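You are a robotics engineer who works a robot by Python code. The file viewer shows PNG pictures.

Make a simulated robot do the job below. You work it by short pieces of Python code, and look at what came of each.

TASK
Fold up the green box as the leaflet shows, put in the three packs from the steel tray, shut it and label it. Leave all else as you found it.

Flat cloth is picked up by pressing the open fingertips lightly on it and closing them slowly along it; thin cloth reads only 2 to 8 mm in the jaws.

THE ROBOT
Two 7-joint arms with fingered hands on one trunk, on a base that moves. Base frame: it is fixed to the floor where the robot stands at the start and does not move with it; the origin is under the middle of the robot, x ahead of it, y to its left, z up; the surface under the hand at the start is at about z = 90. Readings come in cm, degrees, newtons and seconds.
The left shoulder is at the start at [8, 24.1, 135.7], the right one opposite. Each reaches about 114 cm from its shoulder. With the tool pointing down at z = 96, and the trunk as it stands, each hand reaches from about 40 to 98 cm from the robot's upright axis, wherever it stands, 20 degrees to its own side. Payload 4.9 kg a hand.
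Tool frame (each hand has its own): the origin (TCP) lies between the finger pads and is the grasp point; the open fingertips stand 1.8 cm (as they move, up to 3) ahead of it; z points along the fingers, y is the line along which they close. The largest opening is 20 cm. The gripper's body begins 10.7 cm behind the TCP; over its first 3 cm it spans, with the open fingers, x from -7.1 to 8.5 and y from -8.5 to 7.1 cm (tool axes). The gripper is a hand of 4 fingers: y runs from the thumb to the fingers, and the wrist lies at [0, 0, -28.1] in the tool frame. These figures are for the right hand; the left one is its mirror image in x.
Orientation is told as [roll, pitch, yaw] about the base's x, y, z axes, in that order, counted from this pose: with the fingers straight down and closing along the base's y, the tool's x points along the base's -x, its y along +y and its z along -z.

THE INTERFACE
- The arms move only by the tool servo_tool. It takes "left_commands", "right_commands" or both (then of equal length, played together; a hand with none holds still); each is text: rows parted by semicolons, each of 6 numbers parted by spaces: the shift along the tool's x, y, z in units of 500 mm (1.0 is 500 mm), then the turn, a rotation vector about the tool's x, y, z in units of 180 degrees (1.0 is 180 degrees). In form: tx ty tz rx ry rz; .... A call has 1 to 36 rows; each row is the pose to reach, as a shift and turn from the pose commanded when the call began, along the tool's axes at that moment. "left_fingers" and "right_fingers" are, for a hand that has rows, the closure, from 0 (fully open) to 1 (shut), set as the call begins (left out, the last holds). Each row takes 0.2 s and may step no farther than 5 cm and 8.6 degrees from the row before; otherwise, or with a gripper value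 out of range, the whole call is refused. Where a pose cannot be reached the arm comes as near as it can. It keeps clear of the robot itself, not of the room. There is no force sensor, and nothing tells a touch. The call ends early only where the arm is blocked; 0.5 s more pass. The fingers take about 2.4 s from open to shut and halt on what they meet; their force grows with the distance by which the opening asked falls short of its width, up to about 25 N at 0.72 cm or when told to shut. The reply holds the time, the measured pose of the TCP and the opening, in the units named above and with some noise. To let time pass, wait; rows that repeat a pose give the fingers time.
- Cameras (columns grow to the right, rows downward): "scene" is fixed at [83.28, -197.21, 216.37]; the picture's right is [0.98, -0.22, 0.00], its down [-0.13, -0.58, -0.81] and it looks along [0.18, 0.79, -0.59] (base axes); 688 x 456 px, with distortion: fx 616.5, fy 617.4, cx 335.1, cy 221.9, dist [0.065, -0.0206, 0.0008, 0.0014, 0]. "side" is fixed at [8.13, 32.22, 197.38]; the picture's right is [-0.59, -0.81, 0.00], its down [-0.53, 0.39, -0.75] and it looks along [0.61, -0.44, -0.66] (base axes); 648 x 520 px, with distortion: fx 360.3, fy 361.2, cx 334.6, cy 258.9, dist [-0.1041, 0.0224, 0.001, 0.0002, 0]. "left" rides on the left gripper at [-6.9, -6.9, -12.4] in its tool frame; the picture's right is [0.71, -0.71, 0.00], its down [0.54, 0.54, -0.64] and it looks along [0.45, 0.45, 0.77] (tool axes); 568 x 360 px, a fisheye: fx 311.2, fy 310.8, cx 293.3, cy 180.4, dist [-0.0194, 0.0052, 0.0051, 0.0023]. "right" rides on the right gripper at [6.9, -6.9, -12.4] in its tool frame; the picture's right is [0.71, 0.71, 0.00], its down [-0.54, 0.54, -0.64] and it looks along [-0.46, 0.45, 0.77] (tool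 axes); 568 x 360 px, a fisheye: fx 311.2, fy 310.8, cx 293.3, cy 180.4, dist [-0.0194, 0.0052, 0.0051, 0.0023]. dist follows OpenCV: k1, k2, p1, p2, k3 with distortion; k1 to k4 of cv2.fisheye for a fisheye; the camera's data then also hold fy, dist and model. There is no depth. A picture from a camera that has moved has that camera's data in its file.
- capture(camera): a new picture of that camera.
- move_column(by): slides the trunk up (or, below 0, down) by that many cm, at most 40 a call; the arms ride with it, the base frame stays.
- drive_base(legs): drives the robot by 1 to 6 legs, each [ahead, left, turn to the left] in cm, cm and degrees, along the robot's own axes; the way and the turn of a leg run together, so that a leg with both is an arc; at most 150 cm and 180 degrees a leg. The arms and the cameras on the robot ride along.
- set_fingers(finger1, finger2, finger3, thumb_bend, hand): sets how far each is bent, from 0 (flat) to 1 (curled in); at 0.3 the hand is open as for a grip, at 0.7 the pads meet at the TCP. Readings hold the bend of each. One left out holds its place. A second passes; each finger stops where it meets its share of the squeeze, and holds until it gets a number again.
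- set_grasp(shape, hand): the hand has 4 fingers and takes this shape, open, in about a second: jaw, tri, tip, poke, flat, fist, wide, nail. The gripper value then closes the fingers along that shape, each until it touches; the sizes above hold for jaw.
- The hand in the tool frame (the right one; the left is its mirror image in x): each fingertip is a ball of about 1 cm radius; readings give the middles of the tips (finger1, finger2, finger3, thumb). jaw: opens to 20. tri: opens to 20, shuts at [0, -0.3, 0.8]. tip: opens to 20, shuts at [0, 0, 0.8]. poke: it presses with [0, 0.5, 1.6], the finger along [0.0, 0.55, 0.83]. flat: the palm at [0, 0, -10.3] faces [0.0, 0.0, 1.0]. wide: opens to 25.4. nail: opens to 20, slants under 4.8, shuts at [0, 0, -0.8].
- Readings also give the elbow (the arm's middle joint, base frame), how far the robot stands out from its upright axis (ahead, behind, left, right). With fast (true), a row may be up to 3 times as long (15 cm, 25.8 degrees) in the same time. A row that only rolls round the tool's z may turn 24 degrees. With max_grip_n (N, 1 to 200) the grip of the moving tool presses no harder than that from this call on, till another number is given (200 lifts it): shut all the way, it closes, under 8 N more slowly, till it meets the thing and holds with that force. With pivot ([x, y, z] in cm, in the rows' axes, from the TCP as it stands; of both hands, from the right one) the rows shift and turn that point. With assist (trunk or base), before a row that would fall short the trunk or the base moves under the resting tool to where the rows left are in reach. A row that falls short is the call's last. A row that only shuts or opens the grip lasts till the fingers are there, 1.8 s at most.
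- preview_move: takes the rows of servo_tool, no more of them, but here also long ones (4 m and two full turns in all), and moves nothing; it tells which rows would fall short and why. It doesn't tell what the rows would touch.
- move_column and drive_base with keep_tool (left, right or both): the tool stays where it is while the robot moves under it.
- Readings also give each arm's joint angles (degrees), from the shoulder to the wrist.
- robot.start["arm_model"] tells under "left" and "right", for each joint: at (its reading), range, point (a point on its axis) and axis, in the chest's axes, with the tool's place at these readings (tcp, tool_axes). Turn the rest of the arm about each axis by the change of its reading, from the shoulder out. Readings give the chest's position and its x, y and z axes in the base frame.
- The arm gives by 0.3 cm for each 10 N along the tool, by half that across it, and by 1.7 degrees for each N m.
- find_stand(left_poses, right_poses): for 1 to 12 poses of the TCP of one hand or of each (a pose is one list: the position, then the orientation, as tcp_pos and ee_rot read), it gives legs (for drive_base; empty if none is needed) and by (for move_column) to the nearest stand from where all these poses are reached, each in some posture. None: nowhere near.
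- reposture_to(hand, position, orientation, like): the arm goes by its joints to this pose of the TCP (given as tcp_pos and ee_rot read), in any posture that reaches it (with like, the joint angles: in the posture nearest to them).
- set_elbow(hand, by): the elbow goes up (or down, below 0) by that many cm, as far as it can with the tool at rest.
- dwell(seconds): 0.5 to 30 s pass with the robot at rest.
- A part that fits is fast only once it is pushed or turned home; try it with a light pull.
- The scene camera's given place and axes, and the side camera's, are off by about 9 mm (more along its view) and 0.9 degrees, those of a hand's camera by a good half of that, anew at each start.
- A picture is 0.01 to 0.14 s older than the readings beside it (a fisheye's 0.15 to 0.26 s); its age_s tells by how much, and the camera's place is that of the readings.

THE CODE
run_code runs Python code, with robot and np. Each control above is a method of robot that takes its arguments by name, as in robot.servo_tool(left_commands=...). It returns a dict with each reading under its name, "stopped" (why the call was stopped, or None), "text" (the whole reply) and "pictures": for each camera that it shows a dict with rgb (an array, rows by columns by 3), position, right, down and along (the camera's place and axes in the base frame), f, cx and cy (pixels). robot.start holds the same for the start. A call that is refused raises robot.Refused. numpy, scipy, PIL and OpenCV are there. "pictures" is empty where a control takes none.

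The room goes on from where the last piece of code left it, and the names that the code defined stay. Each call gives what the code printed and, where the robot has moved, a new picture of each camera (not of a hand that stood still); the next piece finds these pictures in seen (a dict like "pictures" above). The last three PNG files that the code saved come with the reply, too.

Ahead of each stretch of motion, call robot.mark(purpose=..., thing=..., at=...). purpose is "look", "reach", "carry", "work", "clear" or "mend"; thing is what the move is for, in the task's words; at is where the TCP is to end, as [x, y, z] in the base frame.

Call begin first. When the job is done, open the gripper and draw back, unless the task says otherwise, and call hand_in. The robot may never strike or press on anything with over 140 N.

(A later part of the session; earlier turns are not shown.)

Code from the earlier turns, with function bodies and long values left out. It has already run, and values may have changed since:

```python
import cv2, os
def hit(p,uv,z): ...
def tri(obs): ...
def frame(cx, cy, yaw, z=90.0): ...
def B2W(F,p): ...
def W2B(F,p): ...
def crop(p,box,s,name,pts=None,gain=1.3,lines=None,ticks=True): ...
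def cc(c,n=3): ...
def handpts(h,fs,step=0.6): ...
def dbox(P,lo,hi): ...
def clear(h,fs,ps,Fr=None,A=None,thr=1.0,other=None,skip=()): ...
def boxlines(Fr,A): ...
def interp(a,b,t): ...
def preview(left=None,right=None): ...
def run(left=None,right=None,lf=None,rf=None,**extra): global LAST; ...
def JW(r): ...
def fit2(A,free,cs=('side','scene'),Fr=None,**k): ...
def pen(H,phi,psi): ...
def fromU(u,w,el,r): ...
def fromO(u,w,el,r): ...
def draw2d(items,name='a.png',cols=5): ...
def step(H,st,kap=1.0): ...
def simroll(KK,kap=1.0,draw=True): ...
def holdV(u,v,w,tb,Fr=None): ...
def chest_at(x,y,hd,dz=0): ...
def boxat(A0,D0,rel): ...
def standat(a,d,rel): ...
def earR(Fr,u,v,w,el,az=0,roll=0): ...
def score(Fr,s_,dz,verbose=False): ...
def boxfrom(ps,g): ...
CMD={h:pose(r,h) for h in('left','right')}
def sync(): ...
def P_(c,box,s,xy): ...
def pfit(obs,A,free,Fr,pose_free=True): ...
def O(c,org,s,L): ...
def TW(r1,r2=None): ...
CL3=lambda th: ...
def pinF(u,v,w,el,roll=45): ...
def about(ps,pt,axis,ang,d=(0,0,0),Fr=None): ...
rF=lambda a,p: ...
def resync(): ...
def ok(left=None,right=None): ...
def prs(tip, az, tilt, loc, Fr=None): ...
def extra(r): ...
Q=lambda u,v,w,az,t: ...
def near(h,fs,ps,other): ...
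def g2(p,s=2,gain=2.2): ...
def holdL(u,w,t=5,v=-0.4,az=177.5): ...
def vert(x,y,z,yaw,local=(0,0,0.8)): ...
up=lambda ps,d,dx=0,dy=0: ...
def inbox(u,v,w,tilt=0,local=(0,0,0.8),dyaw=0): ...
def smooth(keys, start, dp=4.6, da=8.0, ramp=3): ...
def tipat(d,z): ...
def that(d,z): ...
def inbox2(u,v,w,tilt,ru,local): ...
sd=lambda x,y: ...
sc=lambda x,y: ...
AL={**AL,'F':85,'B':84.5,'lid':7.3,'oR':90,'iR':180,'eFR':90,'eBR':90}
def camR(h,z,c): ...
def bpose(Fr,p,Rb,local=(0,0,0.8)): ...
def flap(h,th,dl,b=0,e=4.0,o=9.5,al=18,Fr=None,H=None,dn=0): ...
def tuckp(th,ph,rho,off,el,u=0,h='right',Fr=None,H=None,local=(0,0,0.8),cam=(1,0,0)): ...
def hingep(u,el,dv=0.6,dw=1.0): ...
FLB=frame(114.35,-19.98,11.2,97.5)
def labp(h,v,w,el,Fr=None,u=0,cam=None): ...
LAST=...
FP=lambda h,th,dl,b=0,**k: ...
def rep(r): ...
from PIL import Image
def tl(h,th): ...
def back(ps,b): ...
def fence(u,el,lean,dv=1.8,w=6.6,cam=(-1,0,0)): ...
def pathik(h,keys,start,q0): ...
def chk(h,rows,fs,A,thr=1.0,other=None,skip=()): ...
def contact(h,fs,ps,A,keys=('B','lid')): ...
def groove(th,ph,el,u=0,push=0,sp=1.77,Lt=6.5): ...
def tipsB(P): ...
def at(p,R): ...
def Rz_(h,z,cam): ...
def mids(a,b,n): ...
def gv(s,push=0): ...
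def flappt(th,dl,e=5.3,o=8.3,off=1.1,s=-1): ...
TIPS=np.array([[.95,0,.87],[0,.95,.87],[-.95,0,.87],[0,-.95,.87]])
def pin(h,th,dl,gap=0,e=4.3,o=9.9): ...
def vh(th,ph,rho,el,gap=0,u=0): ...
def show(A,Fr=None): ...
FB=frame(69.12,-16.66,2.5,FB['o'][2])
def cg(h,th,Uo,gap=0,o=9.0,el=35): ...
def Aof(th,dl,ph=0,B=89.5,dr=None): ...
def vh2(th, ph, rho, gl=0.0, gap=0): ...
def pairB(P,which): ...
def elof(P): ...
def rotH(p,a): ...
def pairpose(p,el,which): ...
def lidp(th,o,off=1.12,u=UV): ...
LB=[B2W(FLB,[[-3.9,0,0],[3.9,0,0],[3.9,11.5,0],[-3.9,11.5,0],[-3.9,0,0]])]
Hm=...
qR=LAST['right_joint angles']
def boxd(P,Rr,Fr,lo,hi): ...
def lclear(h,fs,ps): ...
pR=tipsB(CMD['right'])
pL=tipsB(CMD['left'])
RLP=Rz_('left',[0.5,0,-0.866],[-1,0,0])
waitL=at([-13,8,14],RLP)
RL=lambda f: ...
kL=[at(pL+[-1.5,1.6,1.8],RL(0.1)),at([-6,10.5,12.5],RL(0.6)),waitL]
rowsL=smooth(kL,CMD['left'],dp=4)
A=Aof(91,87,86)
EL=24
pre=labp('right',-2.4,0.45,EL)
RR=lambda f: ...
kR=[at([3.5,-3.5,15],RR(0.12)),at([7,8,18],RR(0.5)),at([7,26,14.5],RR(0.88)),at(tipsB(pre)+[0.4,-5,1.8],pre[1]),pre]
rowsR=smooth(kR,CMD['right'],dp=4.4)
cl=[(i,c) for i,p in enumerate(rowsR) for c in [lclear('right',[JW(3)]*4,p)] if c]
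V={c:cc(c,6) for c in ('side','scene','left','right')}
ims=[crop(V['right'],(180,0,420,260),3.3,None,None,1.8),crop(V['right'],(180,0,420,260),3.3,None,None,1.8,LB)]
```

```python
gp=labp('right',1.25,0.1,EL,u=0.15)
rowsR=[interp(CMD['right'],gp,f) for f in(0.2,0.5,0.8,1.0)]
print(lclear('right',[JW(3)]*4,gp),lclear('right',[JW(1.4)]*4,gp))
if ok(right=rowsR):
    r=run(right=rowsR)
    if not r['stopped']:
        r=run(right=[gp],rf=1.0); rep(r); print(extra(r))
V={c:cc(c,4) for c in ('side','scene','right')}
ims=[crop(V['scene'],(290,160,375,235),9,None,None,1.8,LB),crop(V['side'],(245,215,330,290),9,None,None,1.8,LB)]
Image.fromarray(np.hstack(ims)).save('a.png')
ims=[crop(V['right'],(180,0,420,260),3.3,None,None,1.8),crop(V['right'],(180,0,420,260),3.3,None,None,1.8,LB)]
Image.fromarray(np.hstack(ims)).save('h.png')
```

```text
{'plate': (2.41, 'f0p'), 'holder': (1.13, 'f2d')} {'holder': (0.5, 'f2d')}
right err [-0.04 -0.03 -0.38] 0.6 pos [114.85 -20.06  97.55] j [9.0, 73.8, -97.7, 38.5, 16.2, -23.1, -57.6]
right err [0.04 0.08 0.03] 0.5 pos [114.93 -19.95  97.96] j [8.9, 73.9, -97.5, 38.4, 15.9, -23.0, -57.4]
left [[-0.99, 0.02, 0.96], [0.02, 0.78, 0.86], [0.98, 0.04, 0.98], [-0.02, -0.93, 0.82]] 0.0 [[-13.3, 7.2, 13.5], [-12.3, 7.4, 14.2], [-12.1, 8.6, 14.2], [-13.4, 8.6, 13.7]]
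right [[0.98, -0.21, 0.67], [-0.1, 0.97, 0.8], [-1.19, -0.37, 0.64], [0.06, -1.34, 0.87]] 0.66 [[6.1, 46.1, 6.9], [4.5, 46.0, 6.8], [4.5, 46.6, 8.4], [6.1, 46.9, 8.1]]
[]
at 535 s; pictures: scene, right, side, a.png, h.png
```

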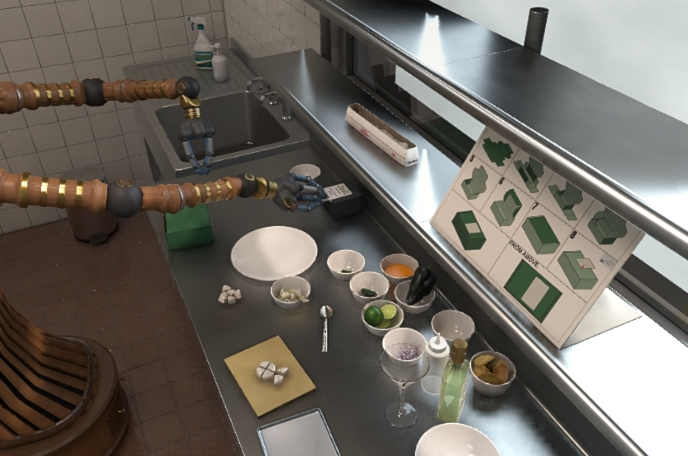

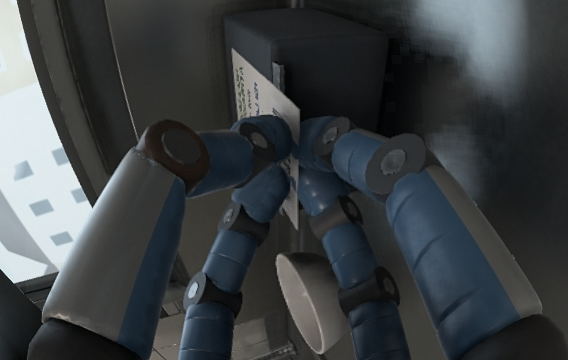

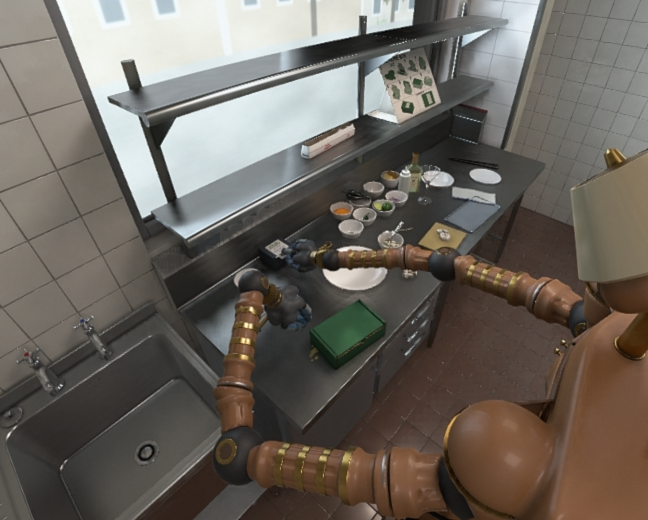

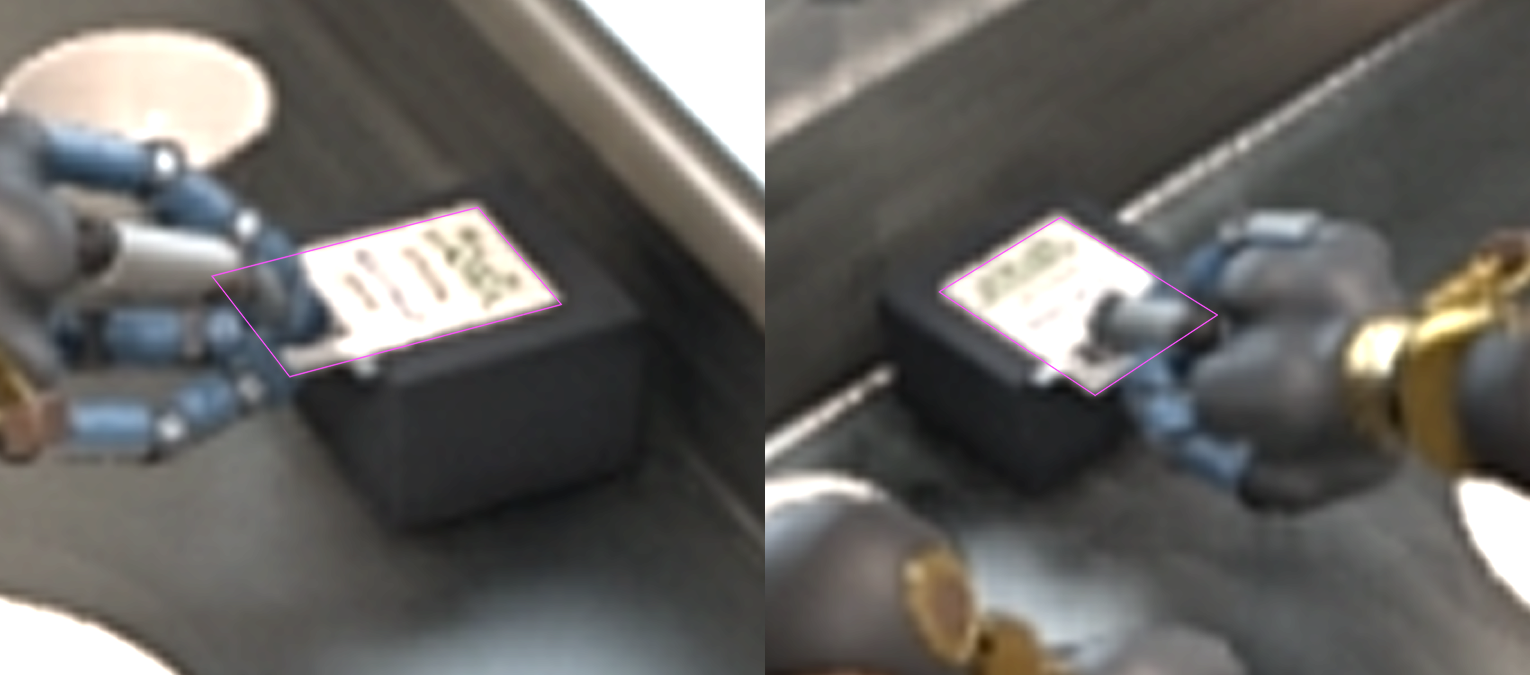

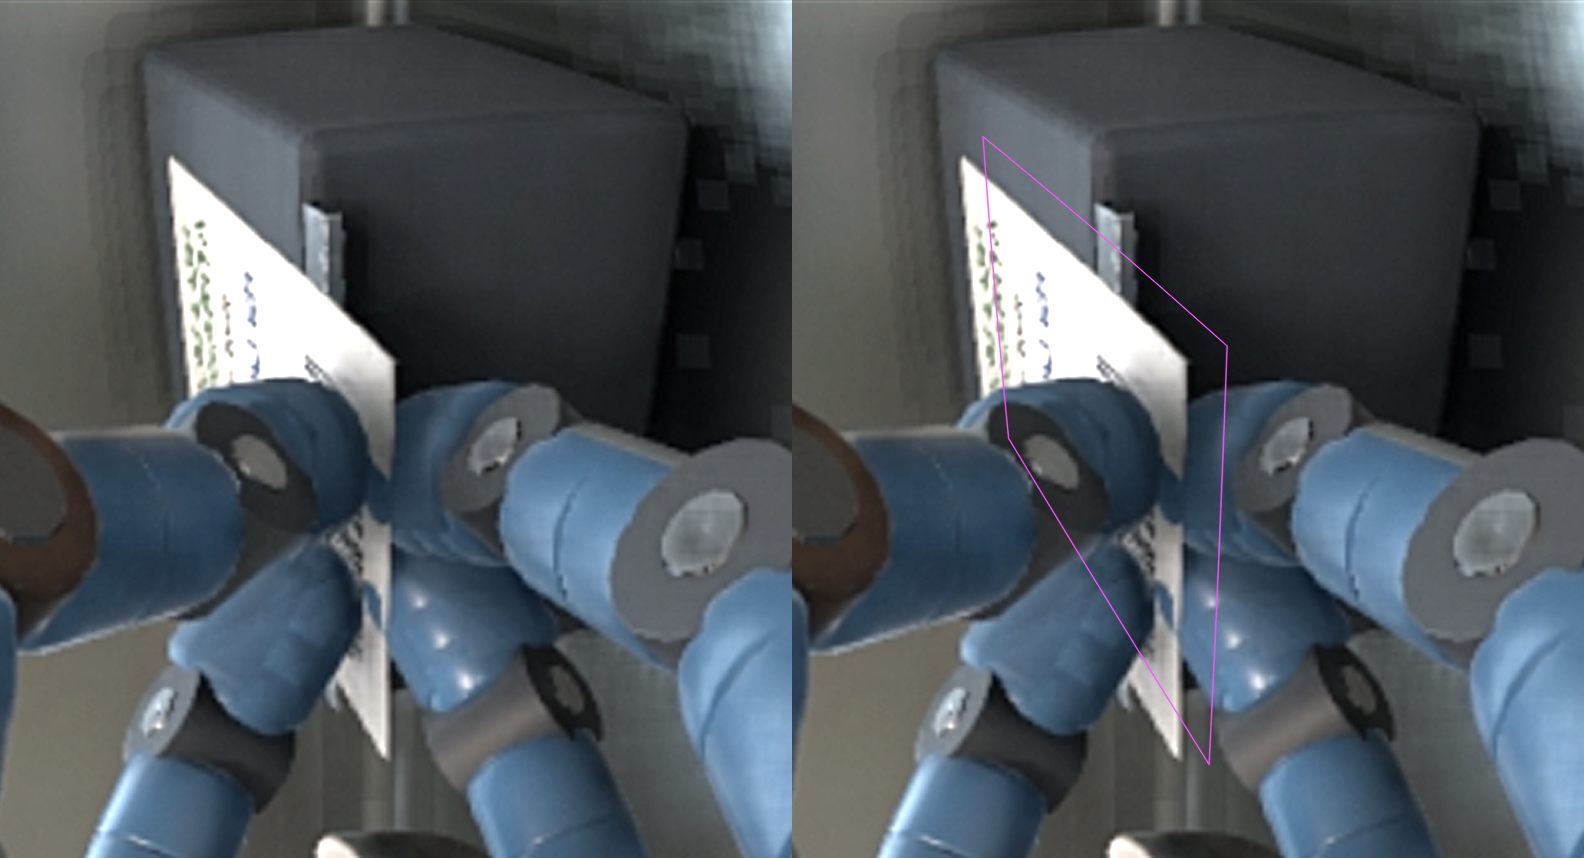

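```python
rowsR=[labp('right',1.25+dv,0.1+dw,EL,u=0.15) for dv,dw in[(-0.1,0.3),(-0.35,0.9),(-0.8,1.7),(-1.4,2.7),(-2.1,3.8),(-2.8,5.0),(-3.4,6.0),(-3.7,6.5)]]
robot.mark(purpose='carry',thing='label',at=labp('right',-4.5,11.3,EL,FB,u=1.9)[0].tolist())
if ok(right=rowsR):
    r=run(right=rowsR); rep(r); print(extra(r))
V={c:cc(c,4) for c in ('side','scene','right')}
ims=[crop(V['scene'],(290,150,375,225),9,None,None,1.8,LB),crop(V['side'],(245,205,330,280),9,None,None,1.8,LB)]
Image.fromarray(np.hstack(ims)).save('a.png')
ims=[crop(V['right'],(180,0,420,260),3.3,None,None,1.8)]
Image.fromarray(np.hstack(ims)).save('h.png')
```

```text
right err [-0.05  0.13 -0.33] 0.5 pos [111.21 -20.61 104.1 ] j [18.7, 78.9, -99.0, 59.9, 17.9, -34.8, -57.0]
left [[-0.99, 0.02, 0.96], [0.02, 0.78, 0.86], [0.98, 0.04, 0.98], [-0.02, -0.93, 0.82]] 0.0 [[-13.3, 7.3, 13.5], [-12.3, 7.4, 14.2], [-12.1, 8.6, 14.2], [-13.3, 8.6, 13.6]]
right [[0.81, 0.01, 0.59], [-0.27, 0.93, 0.74], [-1.13, -0.23, 0.55], [-0.01, -1.17, 0.64]] 0.72 [[6.3, 42.3, 13.0], [4.9, 42.2, 13.1], [5.0, 42.7, 14.4], [6.4, 42.9, 14.3]]
[]
at 538 s; pictures: scene, right, side, a.png, h.png
```

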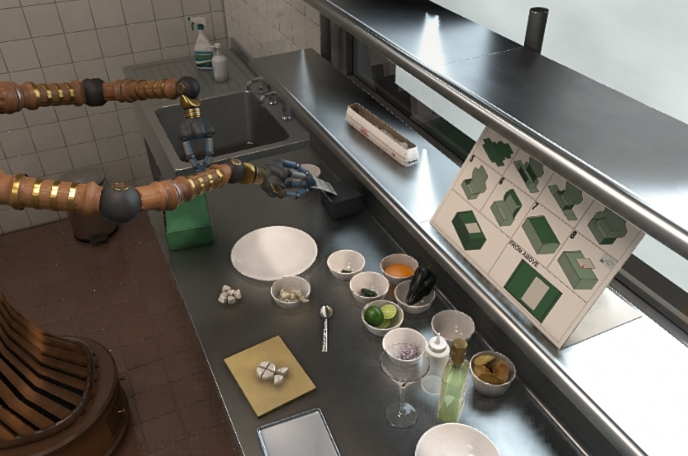

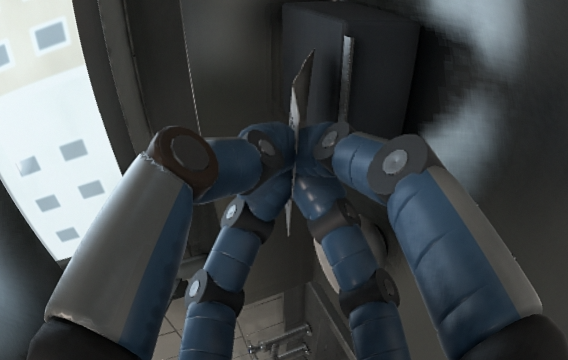

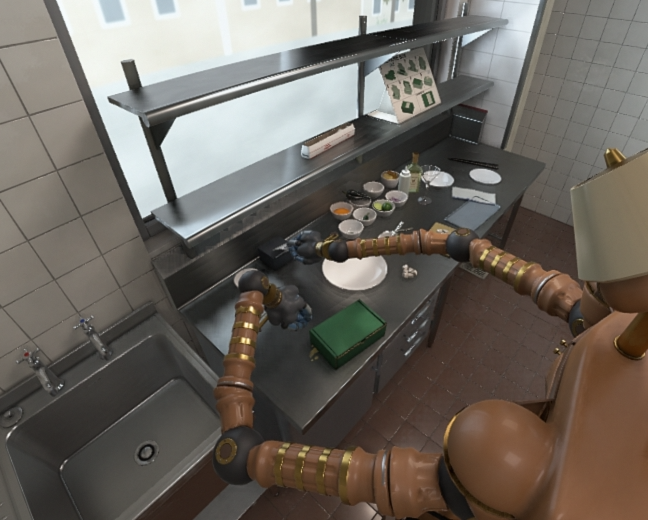

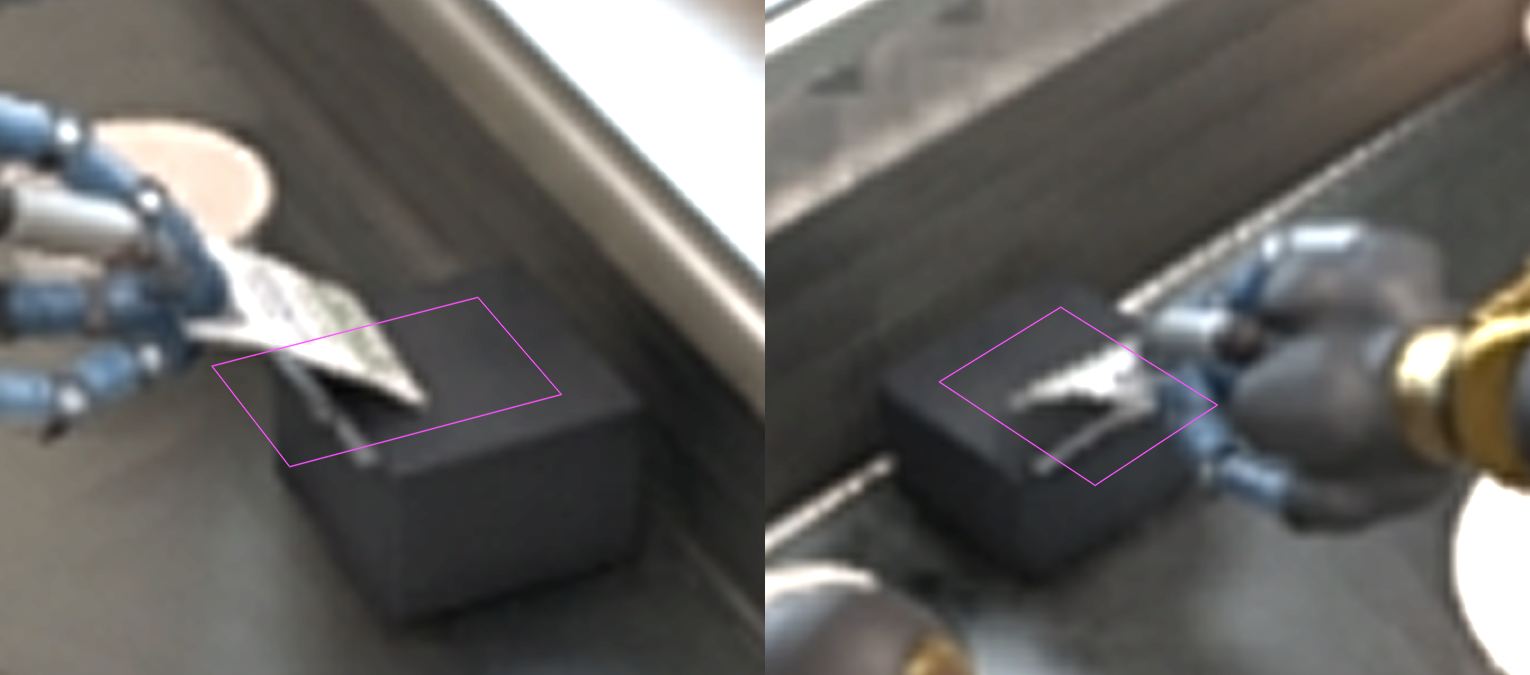

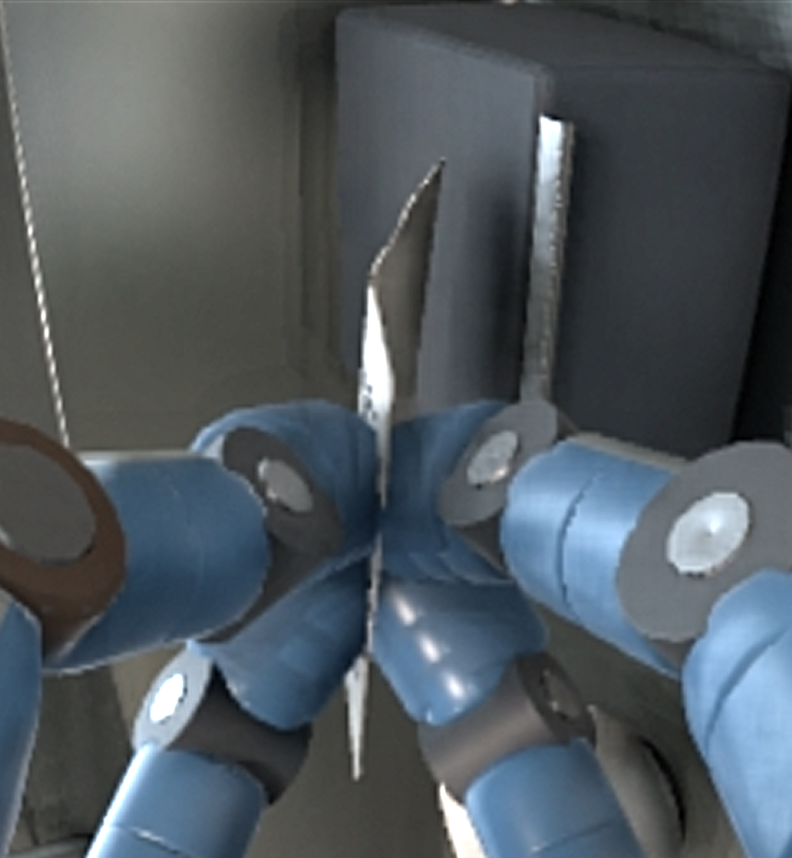

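```python
def px(org,s,xy): return np.array(xy,float)/s+org
fr=tri([(V['scene'],px((290,150),9,(426,407))),(V['right'],px((180,0),3.3,(443,158)))])
fl=tri([(V['scene'],px((290,150),9,(340,285))),(V['side'],px((245,205),9,(249,407)))])
nr=tri([(V['scene'],px((290,150),9,(188,332))),(V['right'],px((180,0),3.3,(391,378)))])
for n,X in(('fr',fr),('fl',fl),('nr',nr)):
    X=X[0] if isinstance(X,tuple) else X
    print(n,W2B(FLB,X), W2B(FLB,X)-W2B(FLB,CMD['right'][0]+0.8*CMD['right'][1][:,2]))
V2={c:cc(c,6) for c in ('side','scene','left')}
F1,A1=fit2(Aof(91,87,86),['B','F','lid'],cs=('side','scene'),names=['F','oL','oR','lid','sL','sR','B'],rngs=(3,2,2)) if not V.update(V2) else None
print(W2B(FB,F1['o']),F1['yaw'])
ims=[]
for c,box in (('side',(300,290,395,380)),('scene',(145,170,240,260))):
    ims.append(crop(V[c],box,8,None,None,2.4,boxlines(F1,A1)))
Image.fromarray(np.hstack(ims)).save('a.png')
ims=[]
for c,box in (('side',(300,290,395,380)),('scene',(145,170,240,260))):
    ims.append(crop(V[c],box,8,None,None,2.4))
Image.fromarray(np.hstack(ims)).save('b.png')
```

```text
fr [3.25 6.05 0.71] [ 3.1   8.5  -5.89]
fl [-4.03  5.49  1.97] [-4.18  7.94 -4.63]
nr [ 3.57 -3.71  6.8 ] [ 3.42 -1.26  0.2 ]
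fit [196, 145] med 0.36 [ 69.23 -16.82   2.01] {'B': np.float64(91.7), 'F': np.float64(90.3), 'lid': np.float64(90.9)}
[0.16 0.1  0.  ] 2.0061956238758105
at 538 s; pictures: a.png, b.png
```

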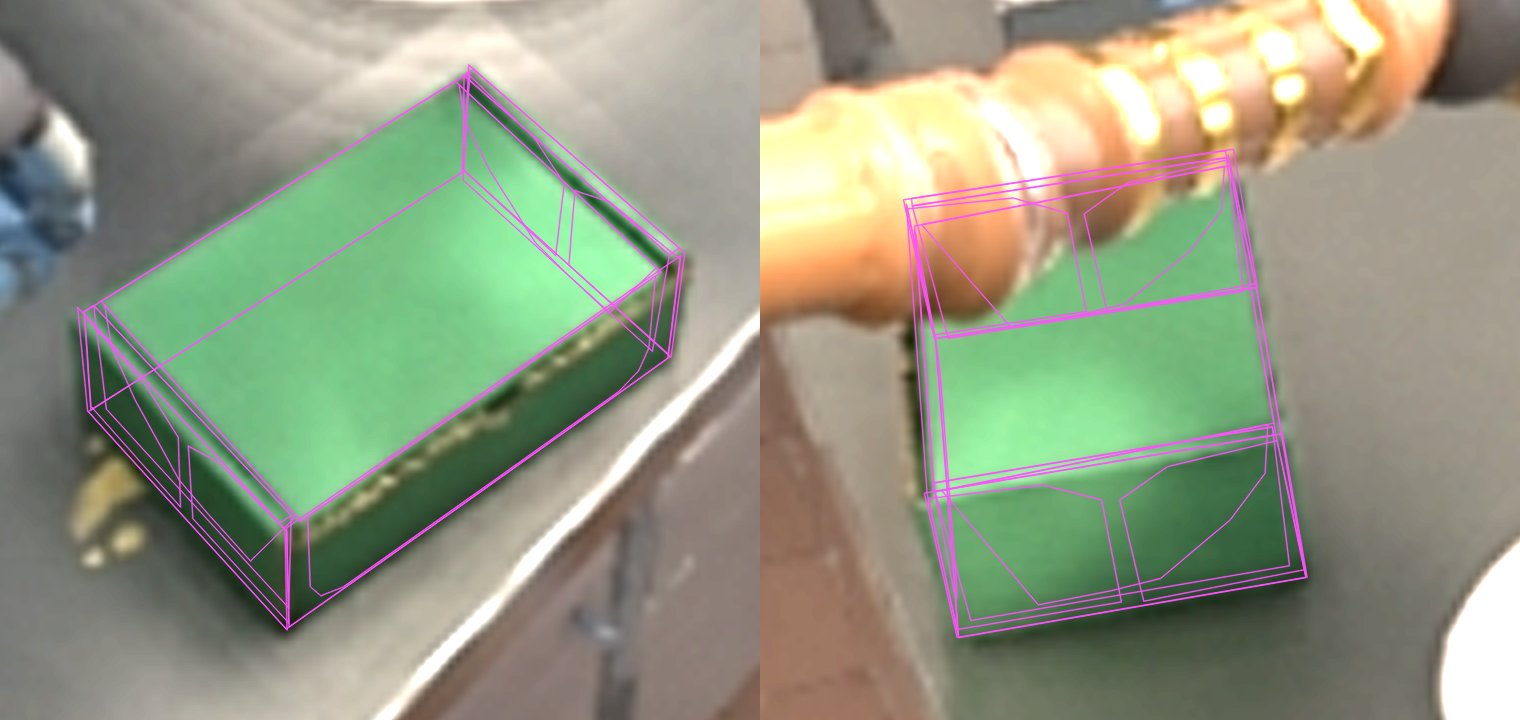

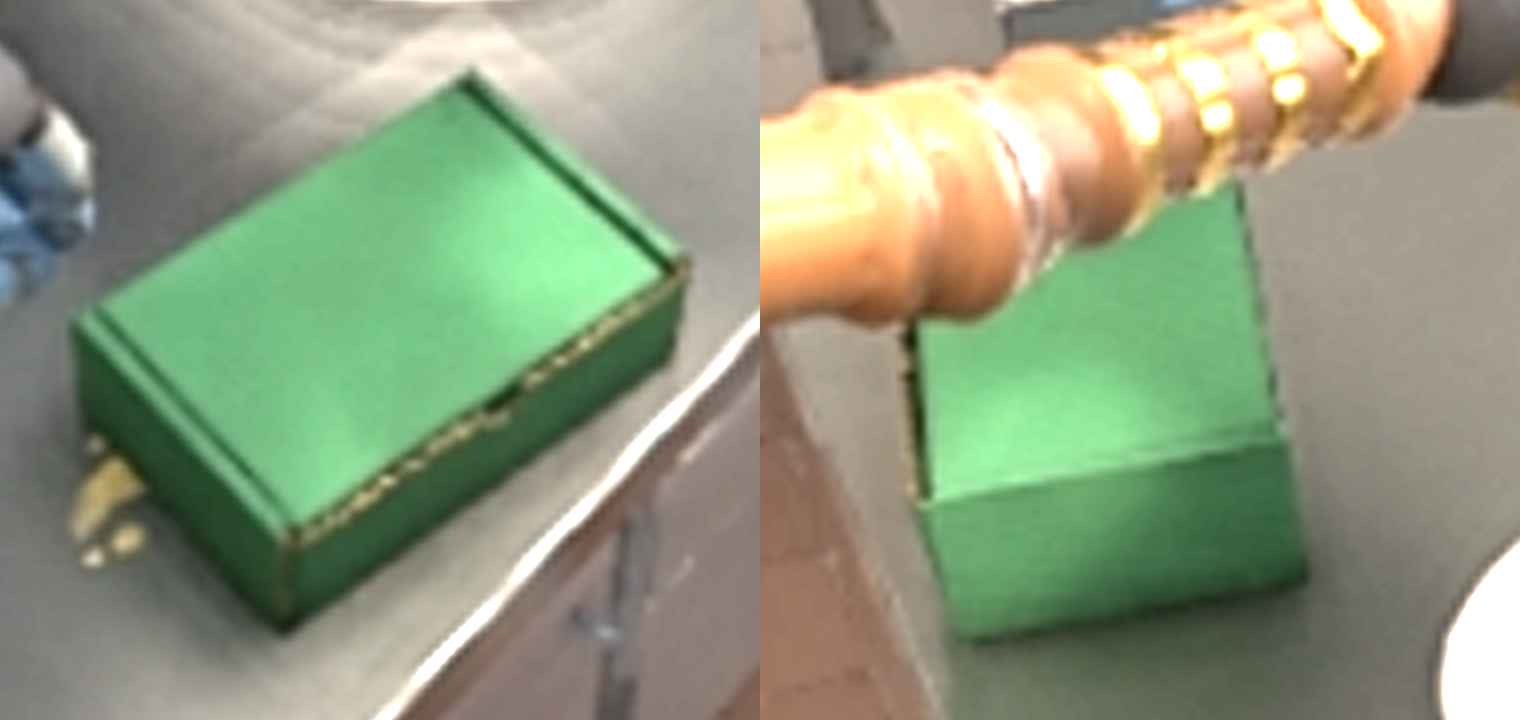

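```python
FB=frame(69.18,-16.75,2.25,FB['o'][2]); AL['F']=86.5
A=Aof(91.3,87,86,B=90); HG=np.array([0,7.1,7.3])
def lp(u,v,w,el=24,yaw=0):
    P=labp('right',v,w,el,FB,u=u); return about(P,[u,v,w],[0,0,1],yaw)
hov=lp(2.3,-2.9,15.4,24,-1.0)
pR=tipsB(CMD['right']); RR=lambda f: interp(CMD['right'],hov,f)[1]
kR=[at([5.3,38,15.8],RR(0.1)),at([3.6,16,17],RR(0.65)),at([2.5,2,16.4],RR(0.97)),hov]
rowsR=smooth(kR,CMD['right'],dp=3.4,ramp=4)
print(len(rowsR),[(i,c) for i,p in enumerate(rowsR) for c in [clear('right',[JW(1.1)]*4,p,FB,A,thr=2,other=('left',[JW(1)]*4,CMD['left']))] if c])
if ok(right=rowsR+[lp(2.3,-4.4,10.4)]):
    r=run(right=rowsR); rep(r); print(extra(r))
V={c:cc(c,6) for c in ('side','scene','left','right')}
TG=[B2W(FB,[[-1.75,-5.65,7.2],[5.6,-5.65,7.2],[5.6,5.45,7.4],[-1.75,5.45,7.4],[-1.75,-5.65,7.2]])]
def showL():
    ims=[crop(V['side'],(305,280,395,370),9,None,None,1.7,TG),crop(V['scene'],(145,160,235,250),9,None,None,1.7,TG)]
    Image.fromarray(np.hstack(ims)).save('a.png')
    ims=[crop(V['left'],(60,0,360,260),2.8,None,None,2,TG),crop(V['right'],(180,0,460,260),2.8,None,None,1.8,TG)]
    Image.fromarray(np.hstack(ims)).save('h.png')
showL()
```

```text
17 []
right err [-0.06 -0.09 -0.08] 0.7 pos [ 65.58 -19.27 105.95] j [30.7, 71.6, -109.8, 134.6, -1.5, -107.4, -37.0]
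left [[-0.99, 0.02, 0.96], [0.02, 0.78, 0.86], [0.98, 0.04, 0.98], [-0.02, -0.93, 0.82]] 0.0 [[-13.4, 7.2, 13.5], [-12.4, 7.3, 14.2], [-12.2, 8.5, 14.2], [-13.5, 8.5, 13.6]]
right [[0.81, 0.01, 0.59], [-0.27, 0.93, 0.74], [-1.13, -0.23, 0.55], [-0.01, -1.17, 0.64]] 0.68 [[3.0, -3.4, 14.9], [1.5, -3.2, 14.9], [1.7, -2.8, 16.3], [3.2, -2.8, 16.2]]
[]
at 541 s; pictures: scene, right, side, a.png, h.png
```

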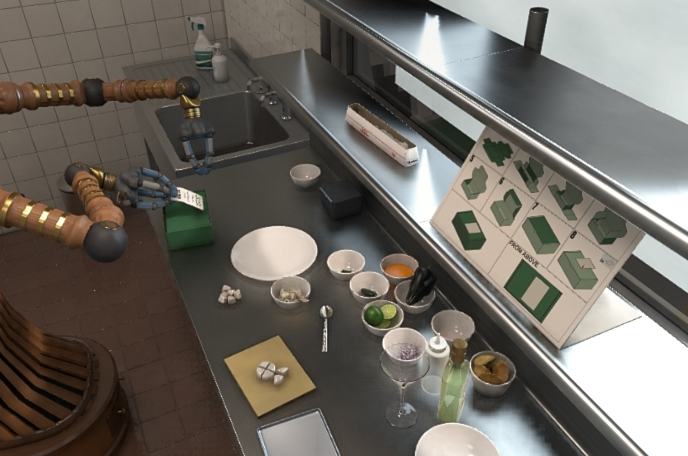

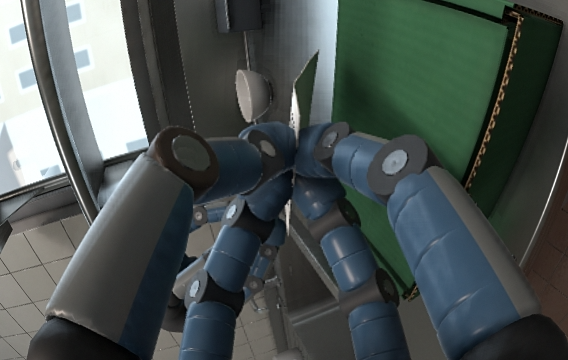

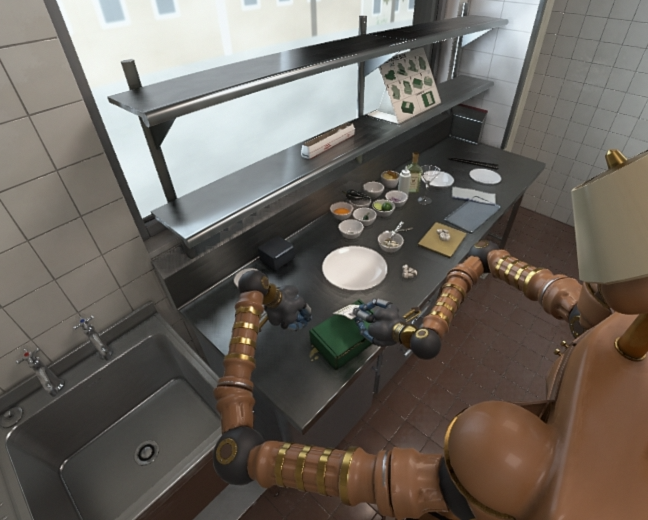

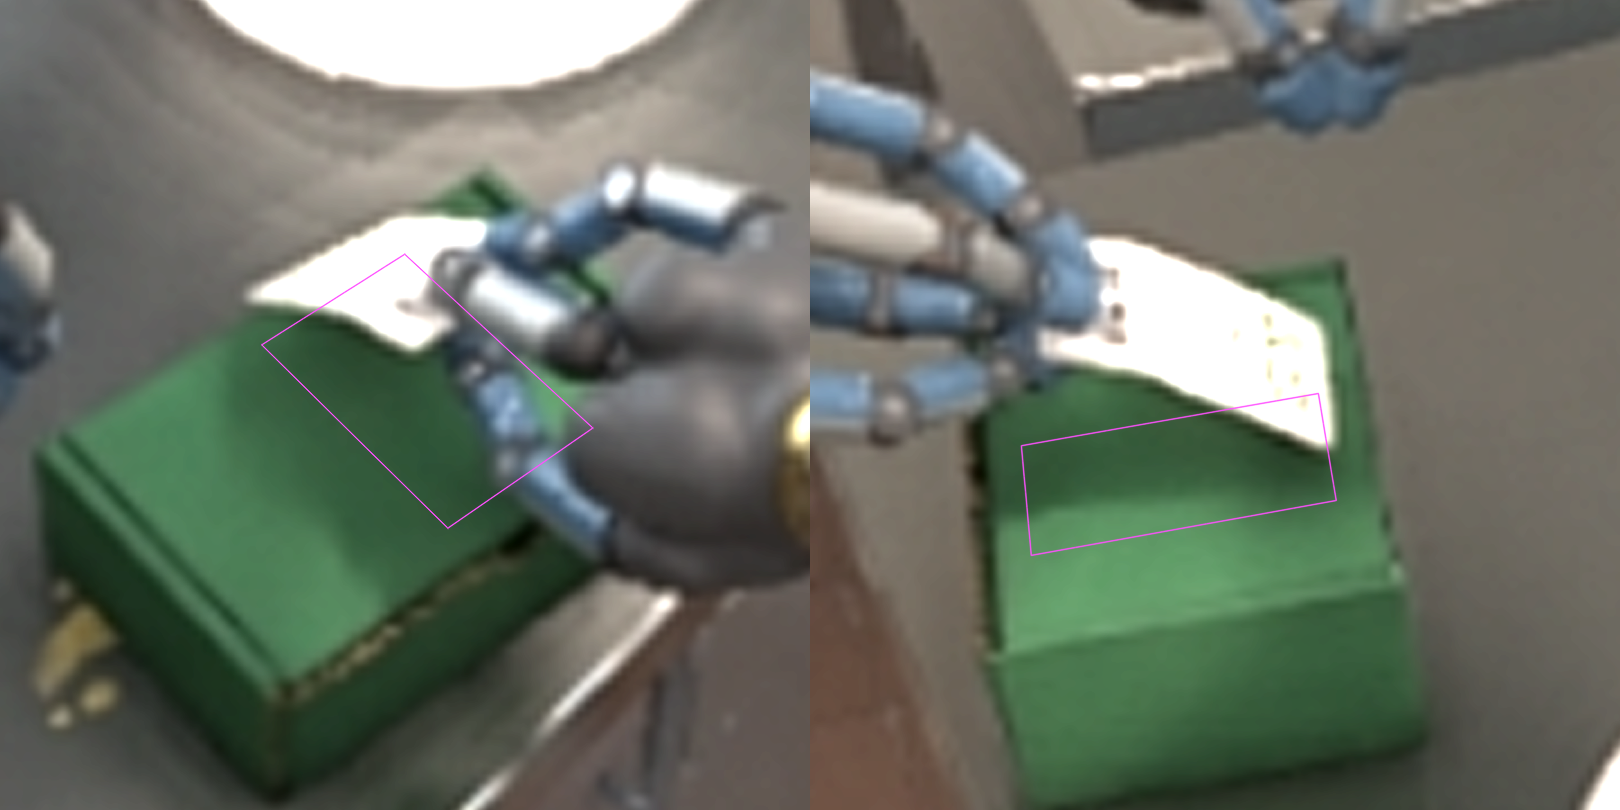

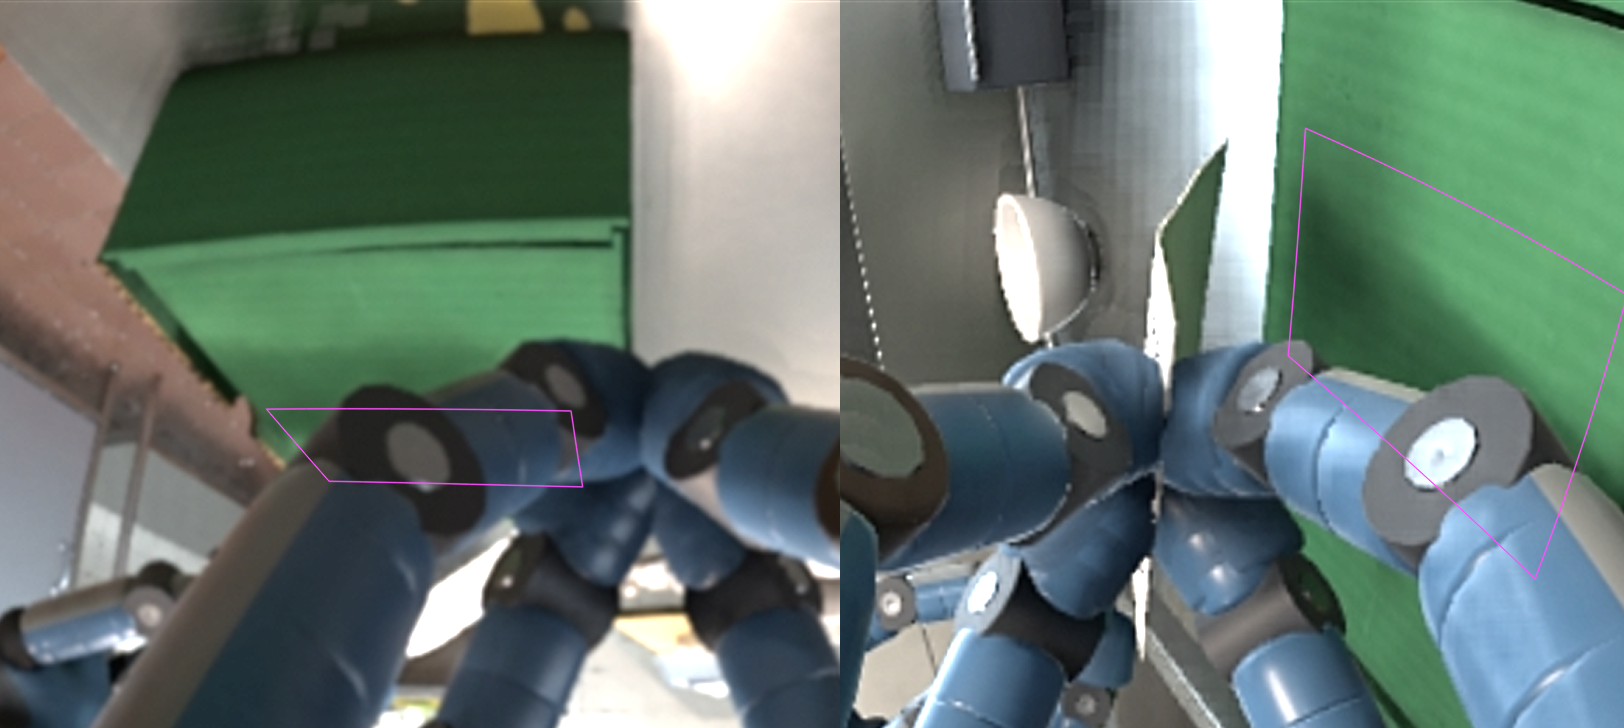

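```python
ims=[crop(V['side'],(325,295,370,325),18,None,None,0.9),crop(V['scene'],(165,180,215,215),15.43,None,None,0.9)]
Image.fromarray(np.hstack([i[:540] for i in ims])).save('b.png')
sd=lambda xy:(V['side'],px((305,280),9,xy)); sc=lambda xy:(V['scene'],px((145,160),9,xy)); rc=lambda xy:(V['right'],px((180,0),2.8,xy))
for n,o in(('fr',[sd((398,217)),sc((522,448)),rc((388,140))]),('fl',[sd((247,298)),sc((509,324))]),('nl',[sd((413,351)),rc((302,660))]),('nr',[sc((227,355)),rc((336,330))])):
    X,e=tri(o); print(n,W2B(FB,X),e)
print('lid corners',[W2B(FB,hit(V['side'],px((305,280),9,xy),FB['o'][2]+z)) for xy,z in(((62,438),7.4),((472,182),7.4),((288,678),7.1))])
```

```text
fr [5.39 5.64 9.63] [array([ 0. , -0.1]), array([-0. , -0.1]), array([ 0.8, -0.2])]
fl [-2.14  5.86 10.18] [array([-0.1, -0.1]), array([-0.2,  0.1])]
nl [-2.07 -3.78 16.21] [array([-0.1, -0.5]), array([2.4, 1.4])]
nr [ 5.55 -3.95 15.73] [array([-0. , -0.1]), array([ 0.7, -0.5])]
lid corners [array([[-10.5 ,   6.67,   7.4 ]]), array([[10.27,  6.62,  7.4 ]]), array([[-10.43,  -6.95,   7.1 ]])]
at 541 s; pictures: b.png
```

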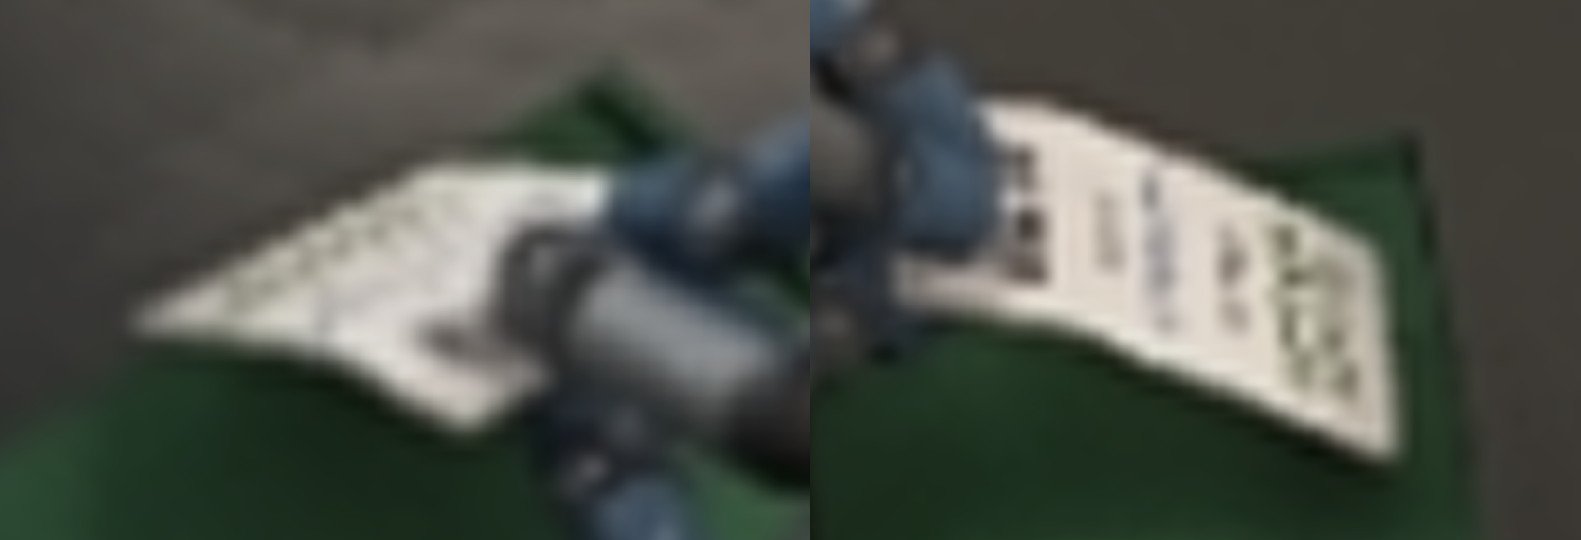

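```python
UL_=2.55
pts=[(-3.1,14.9),(-3.3,14.1),(-3.3,13.3),(-3.3,12.8),(-3.6,12.2),(-3.9,11.6),(-4.15,11.0),(-4.3,10.65)]
rowsR=[lp(UL_ if i else 2.43,v,w,24,-1.2) for i,(v,w) in enumerate(pts)]
print(clear('right',[JW(1.1)]*4,rowsR[-1],FB,A,thr=2),clear('right',[JW(2.0)]*4,rowsR[-1],FB,A,thr=2))
def lidw(v): return 7.42-0.023*(7.1-v)
def dabL(u,v,dz=0):
    # lower pair of the shut left hand over (u,v), dz above touching
    T=(TIPS@RLP.T)@FB['R']; lo=T[np.argsort(T[:,2])[:2]].mean(0)
    return (B2W(FB,np.array([u,v,lidw(v)+1.0+dz])-lo),RLP)
hovL=dabL(1.9,4.0,2.2)
rowsL=[CMD['left']]*2+smooth([at([-5,5.8,13.5],RLP),hovL],CMD['left'],dp=3.6)
print(len(rowsL),chk('left',rowsL+[dabL(1.9,4.0)],[JW(1)]*4,A,0.5,other=('right',[JW(1.1)]*4,rowsR)))
if ok(left=rowsL,right=rowsR):
    r=run(left=rowsL,right=rowsR); rep(r); print(extra(r))
V={c:cc(c,6) for c in ('side','scene','left','right')}
showL()
```

```text
{'F': (1.1, 'f0m'), 'lid': (1.37, 'f1m'), 'tk': (1.37, 'f1m')} {'F': (0.66, 'f1m'), 'lid': (1.03, 'f1m'), 'tk': (1.03, 'f1m')}
9 [(9, {'lid': (0.05, 'f3d'), 'hand': (3.57, 'f1m')})]
left err [ 0.08 -0.19 -0.13] 0.2 pos [ 73.34 -18.83 101.81] j [33.2, 69.9, -80.6, 94.2, 86.5, -75.0, -79.1]
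right err [-0.    0.11 -0.08] 0.4 pos [ 64.25 -19.37 101.2 ] j [30.5, 68.8, -115.6, 132.4, -6.4, -107.1, -34.1]
left [[-0.99, 0.02, 0.96], [0.02, 0.78, 0.86], [0.98, 0.04, 0.98], [-0.02, -0.93, 0.82]] 0.0 [[2.1, 3.4, 10.3], [3.2, 3.5, 11.0], [3.4, 4.7, 11.0], [2.1, 4.7, 10.5]]
right [[0.81, 0.01, 0.59], [-0.27, 0.93, 0.74], [-1.13, -0.23, 0.55], [-0.01, -1.17, 0.64]] 0.68 [[3.0, -4.7, 10.1], [1.6, -4.5, 10.2], [1.8, -4.1, 11.5], [3.3, -4.1, 11.4]]
[]
at 544 s; pictures: scene, right, left, side, a.png, h.png
```

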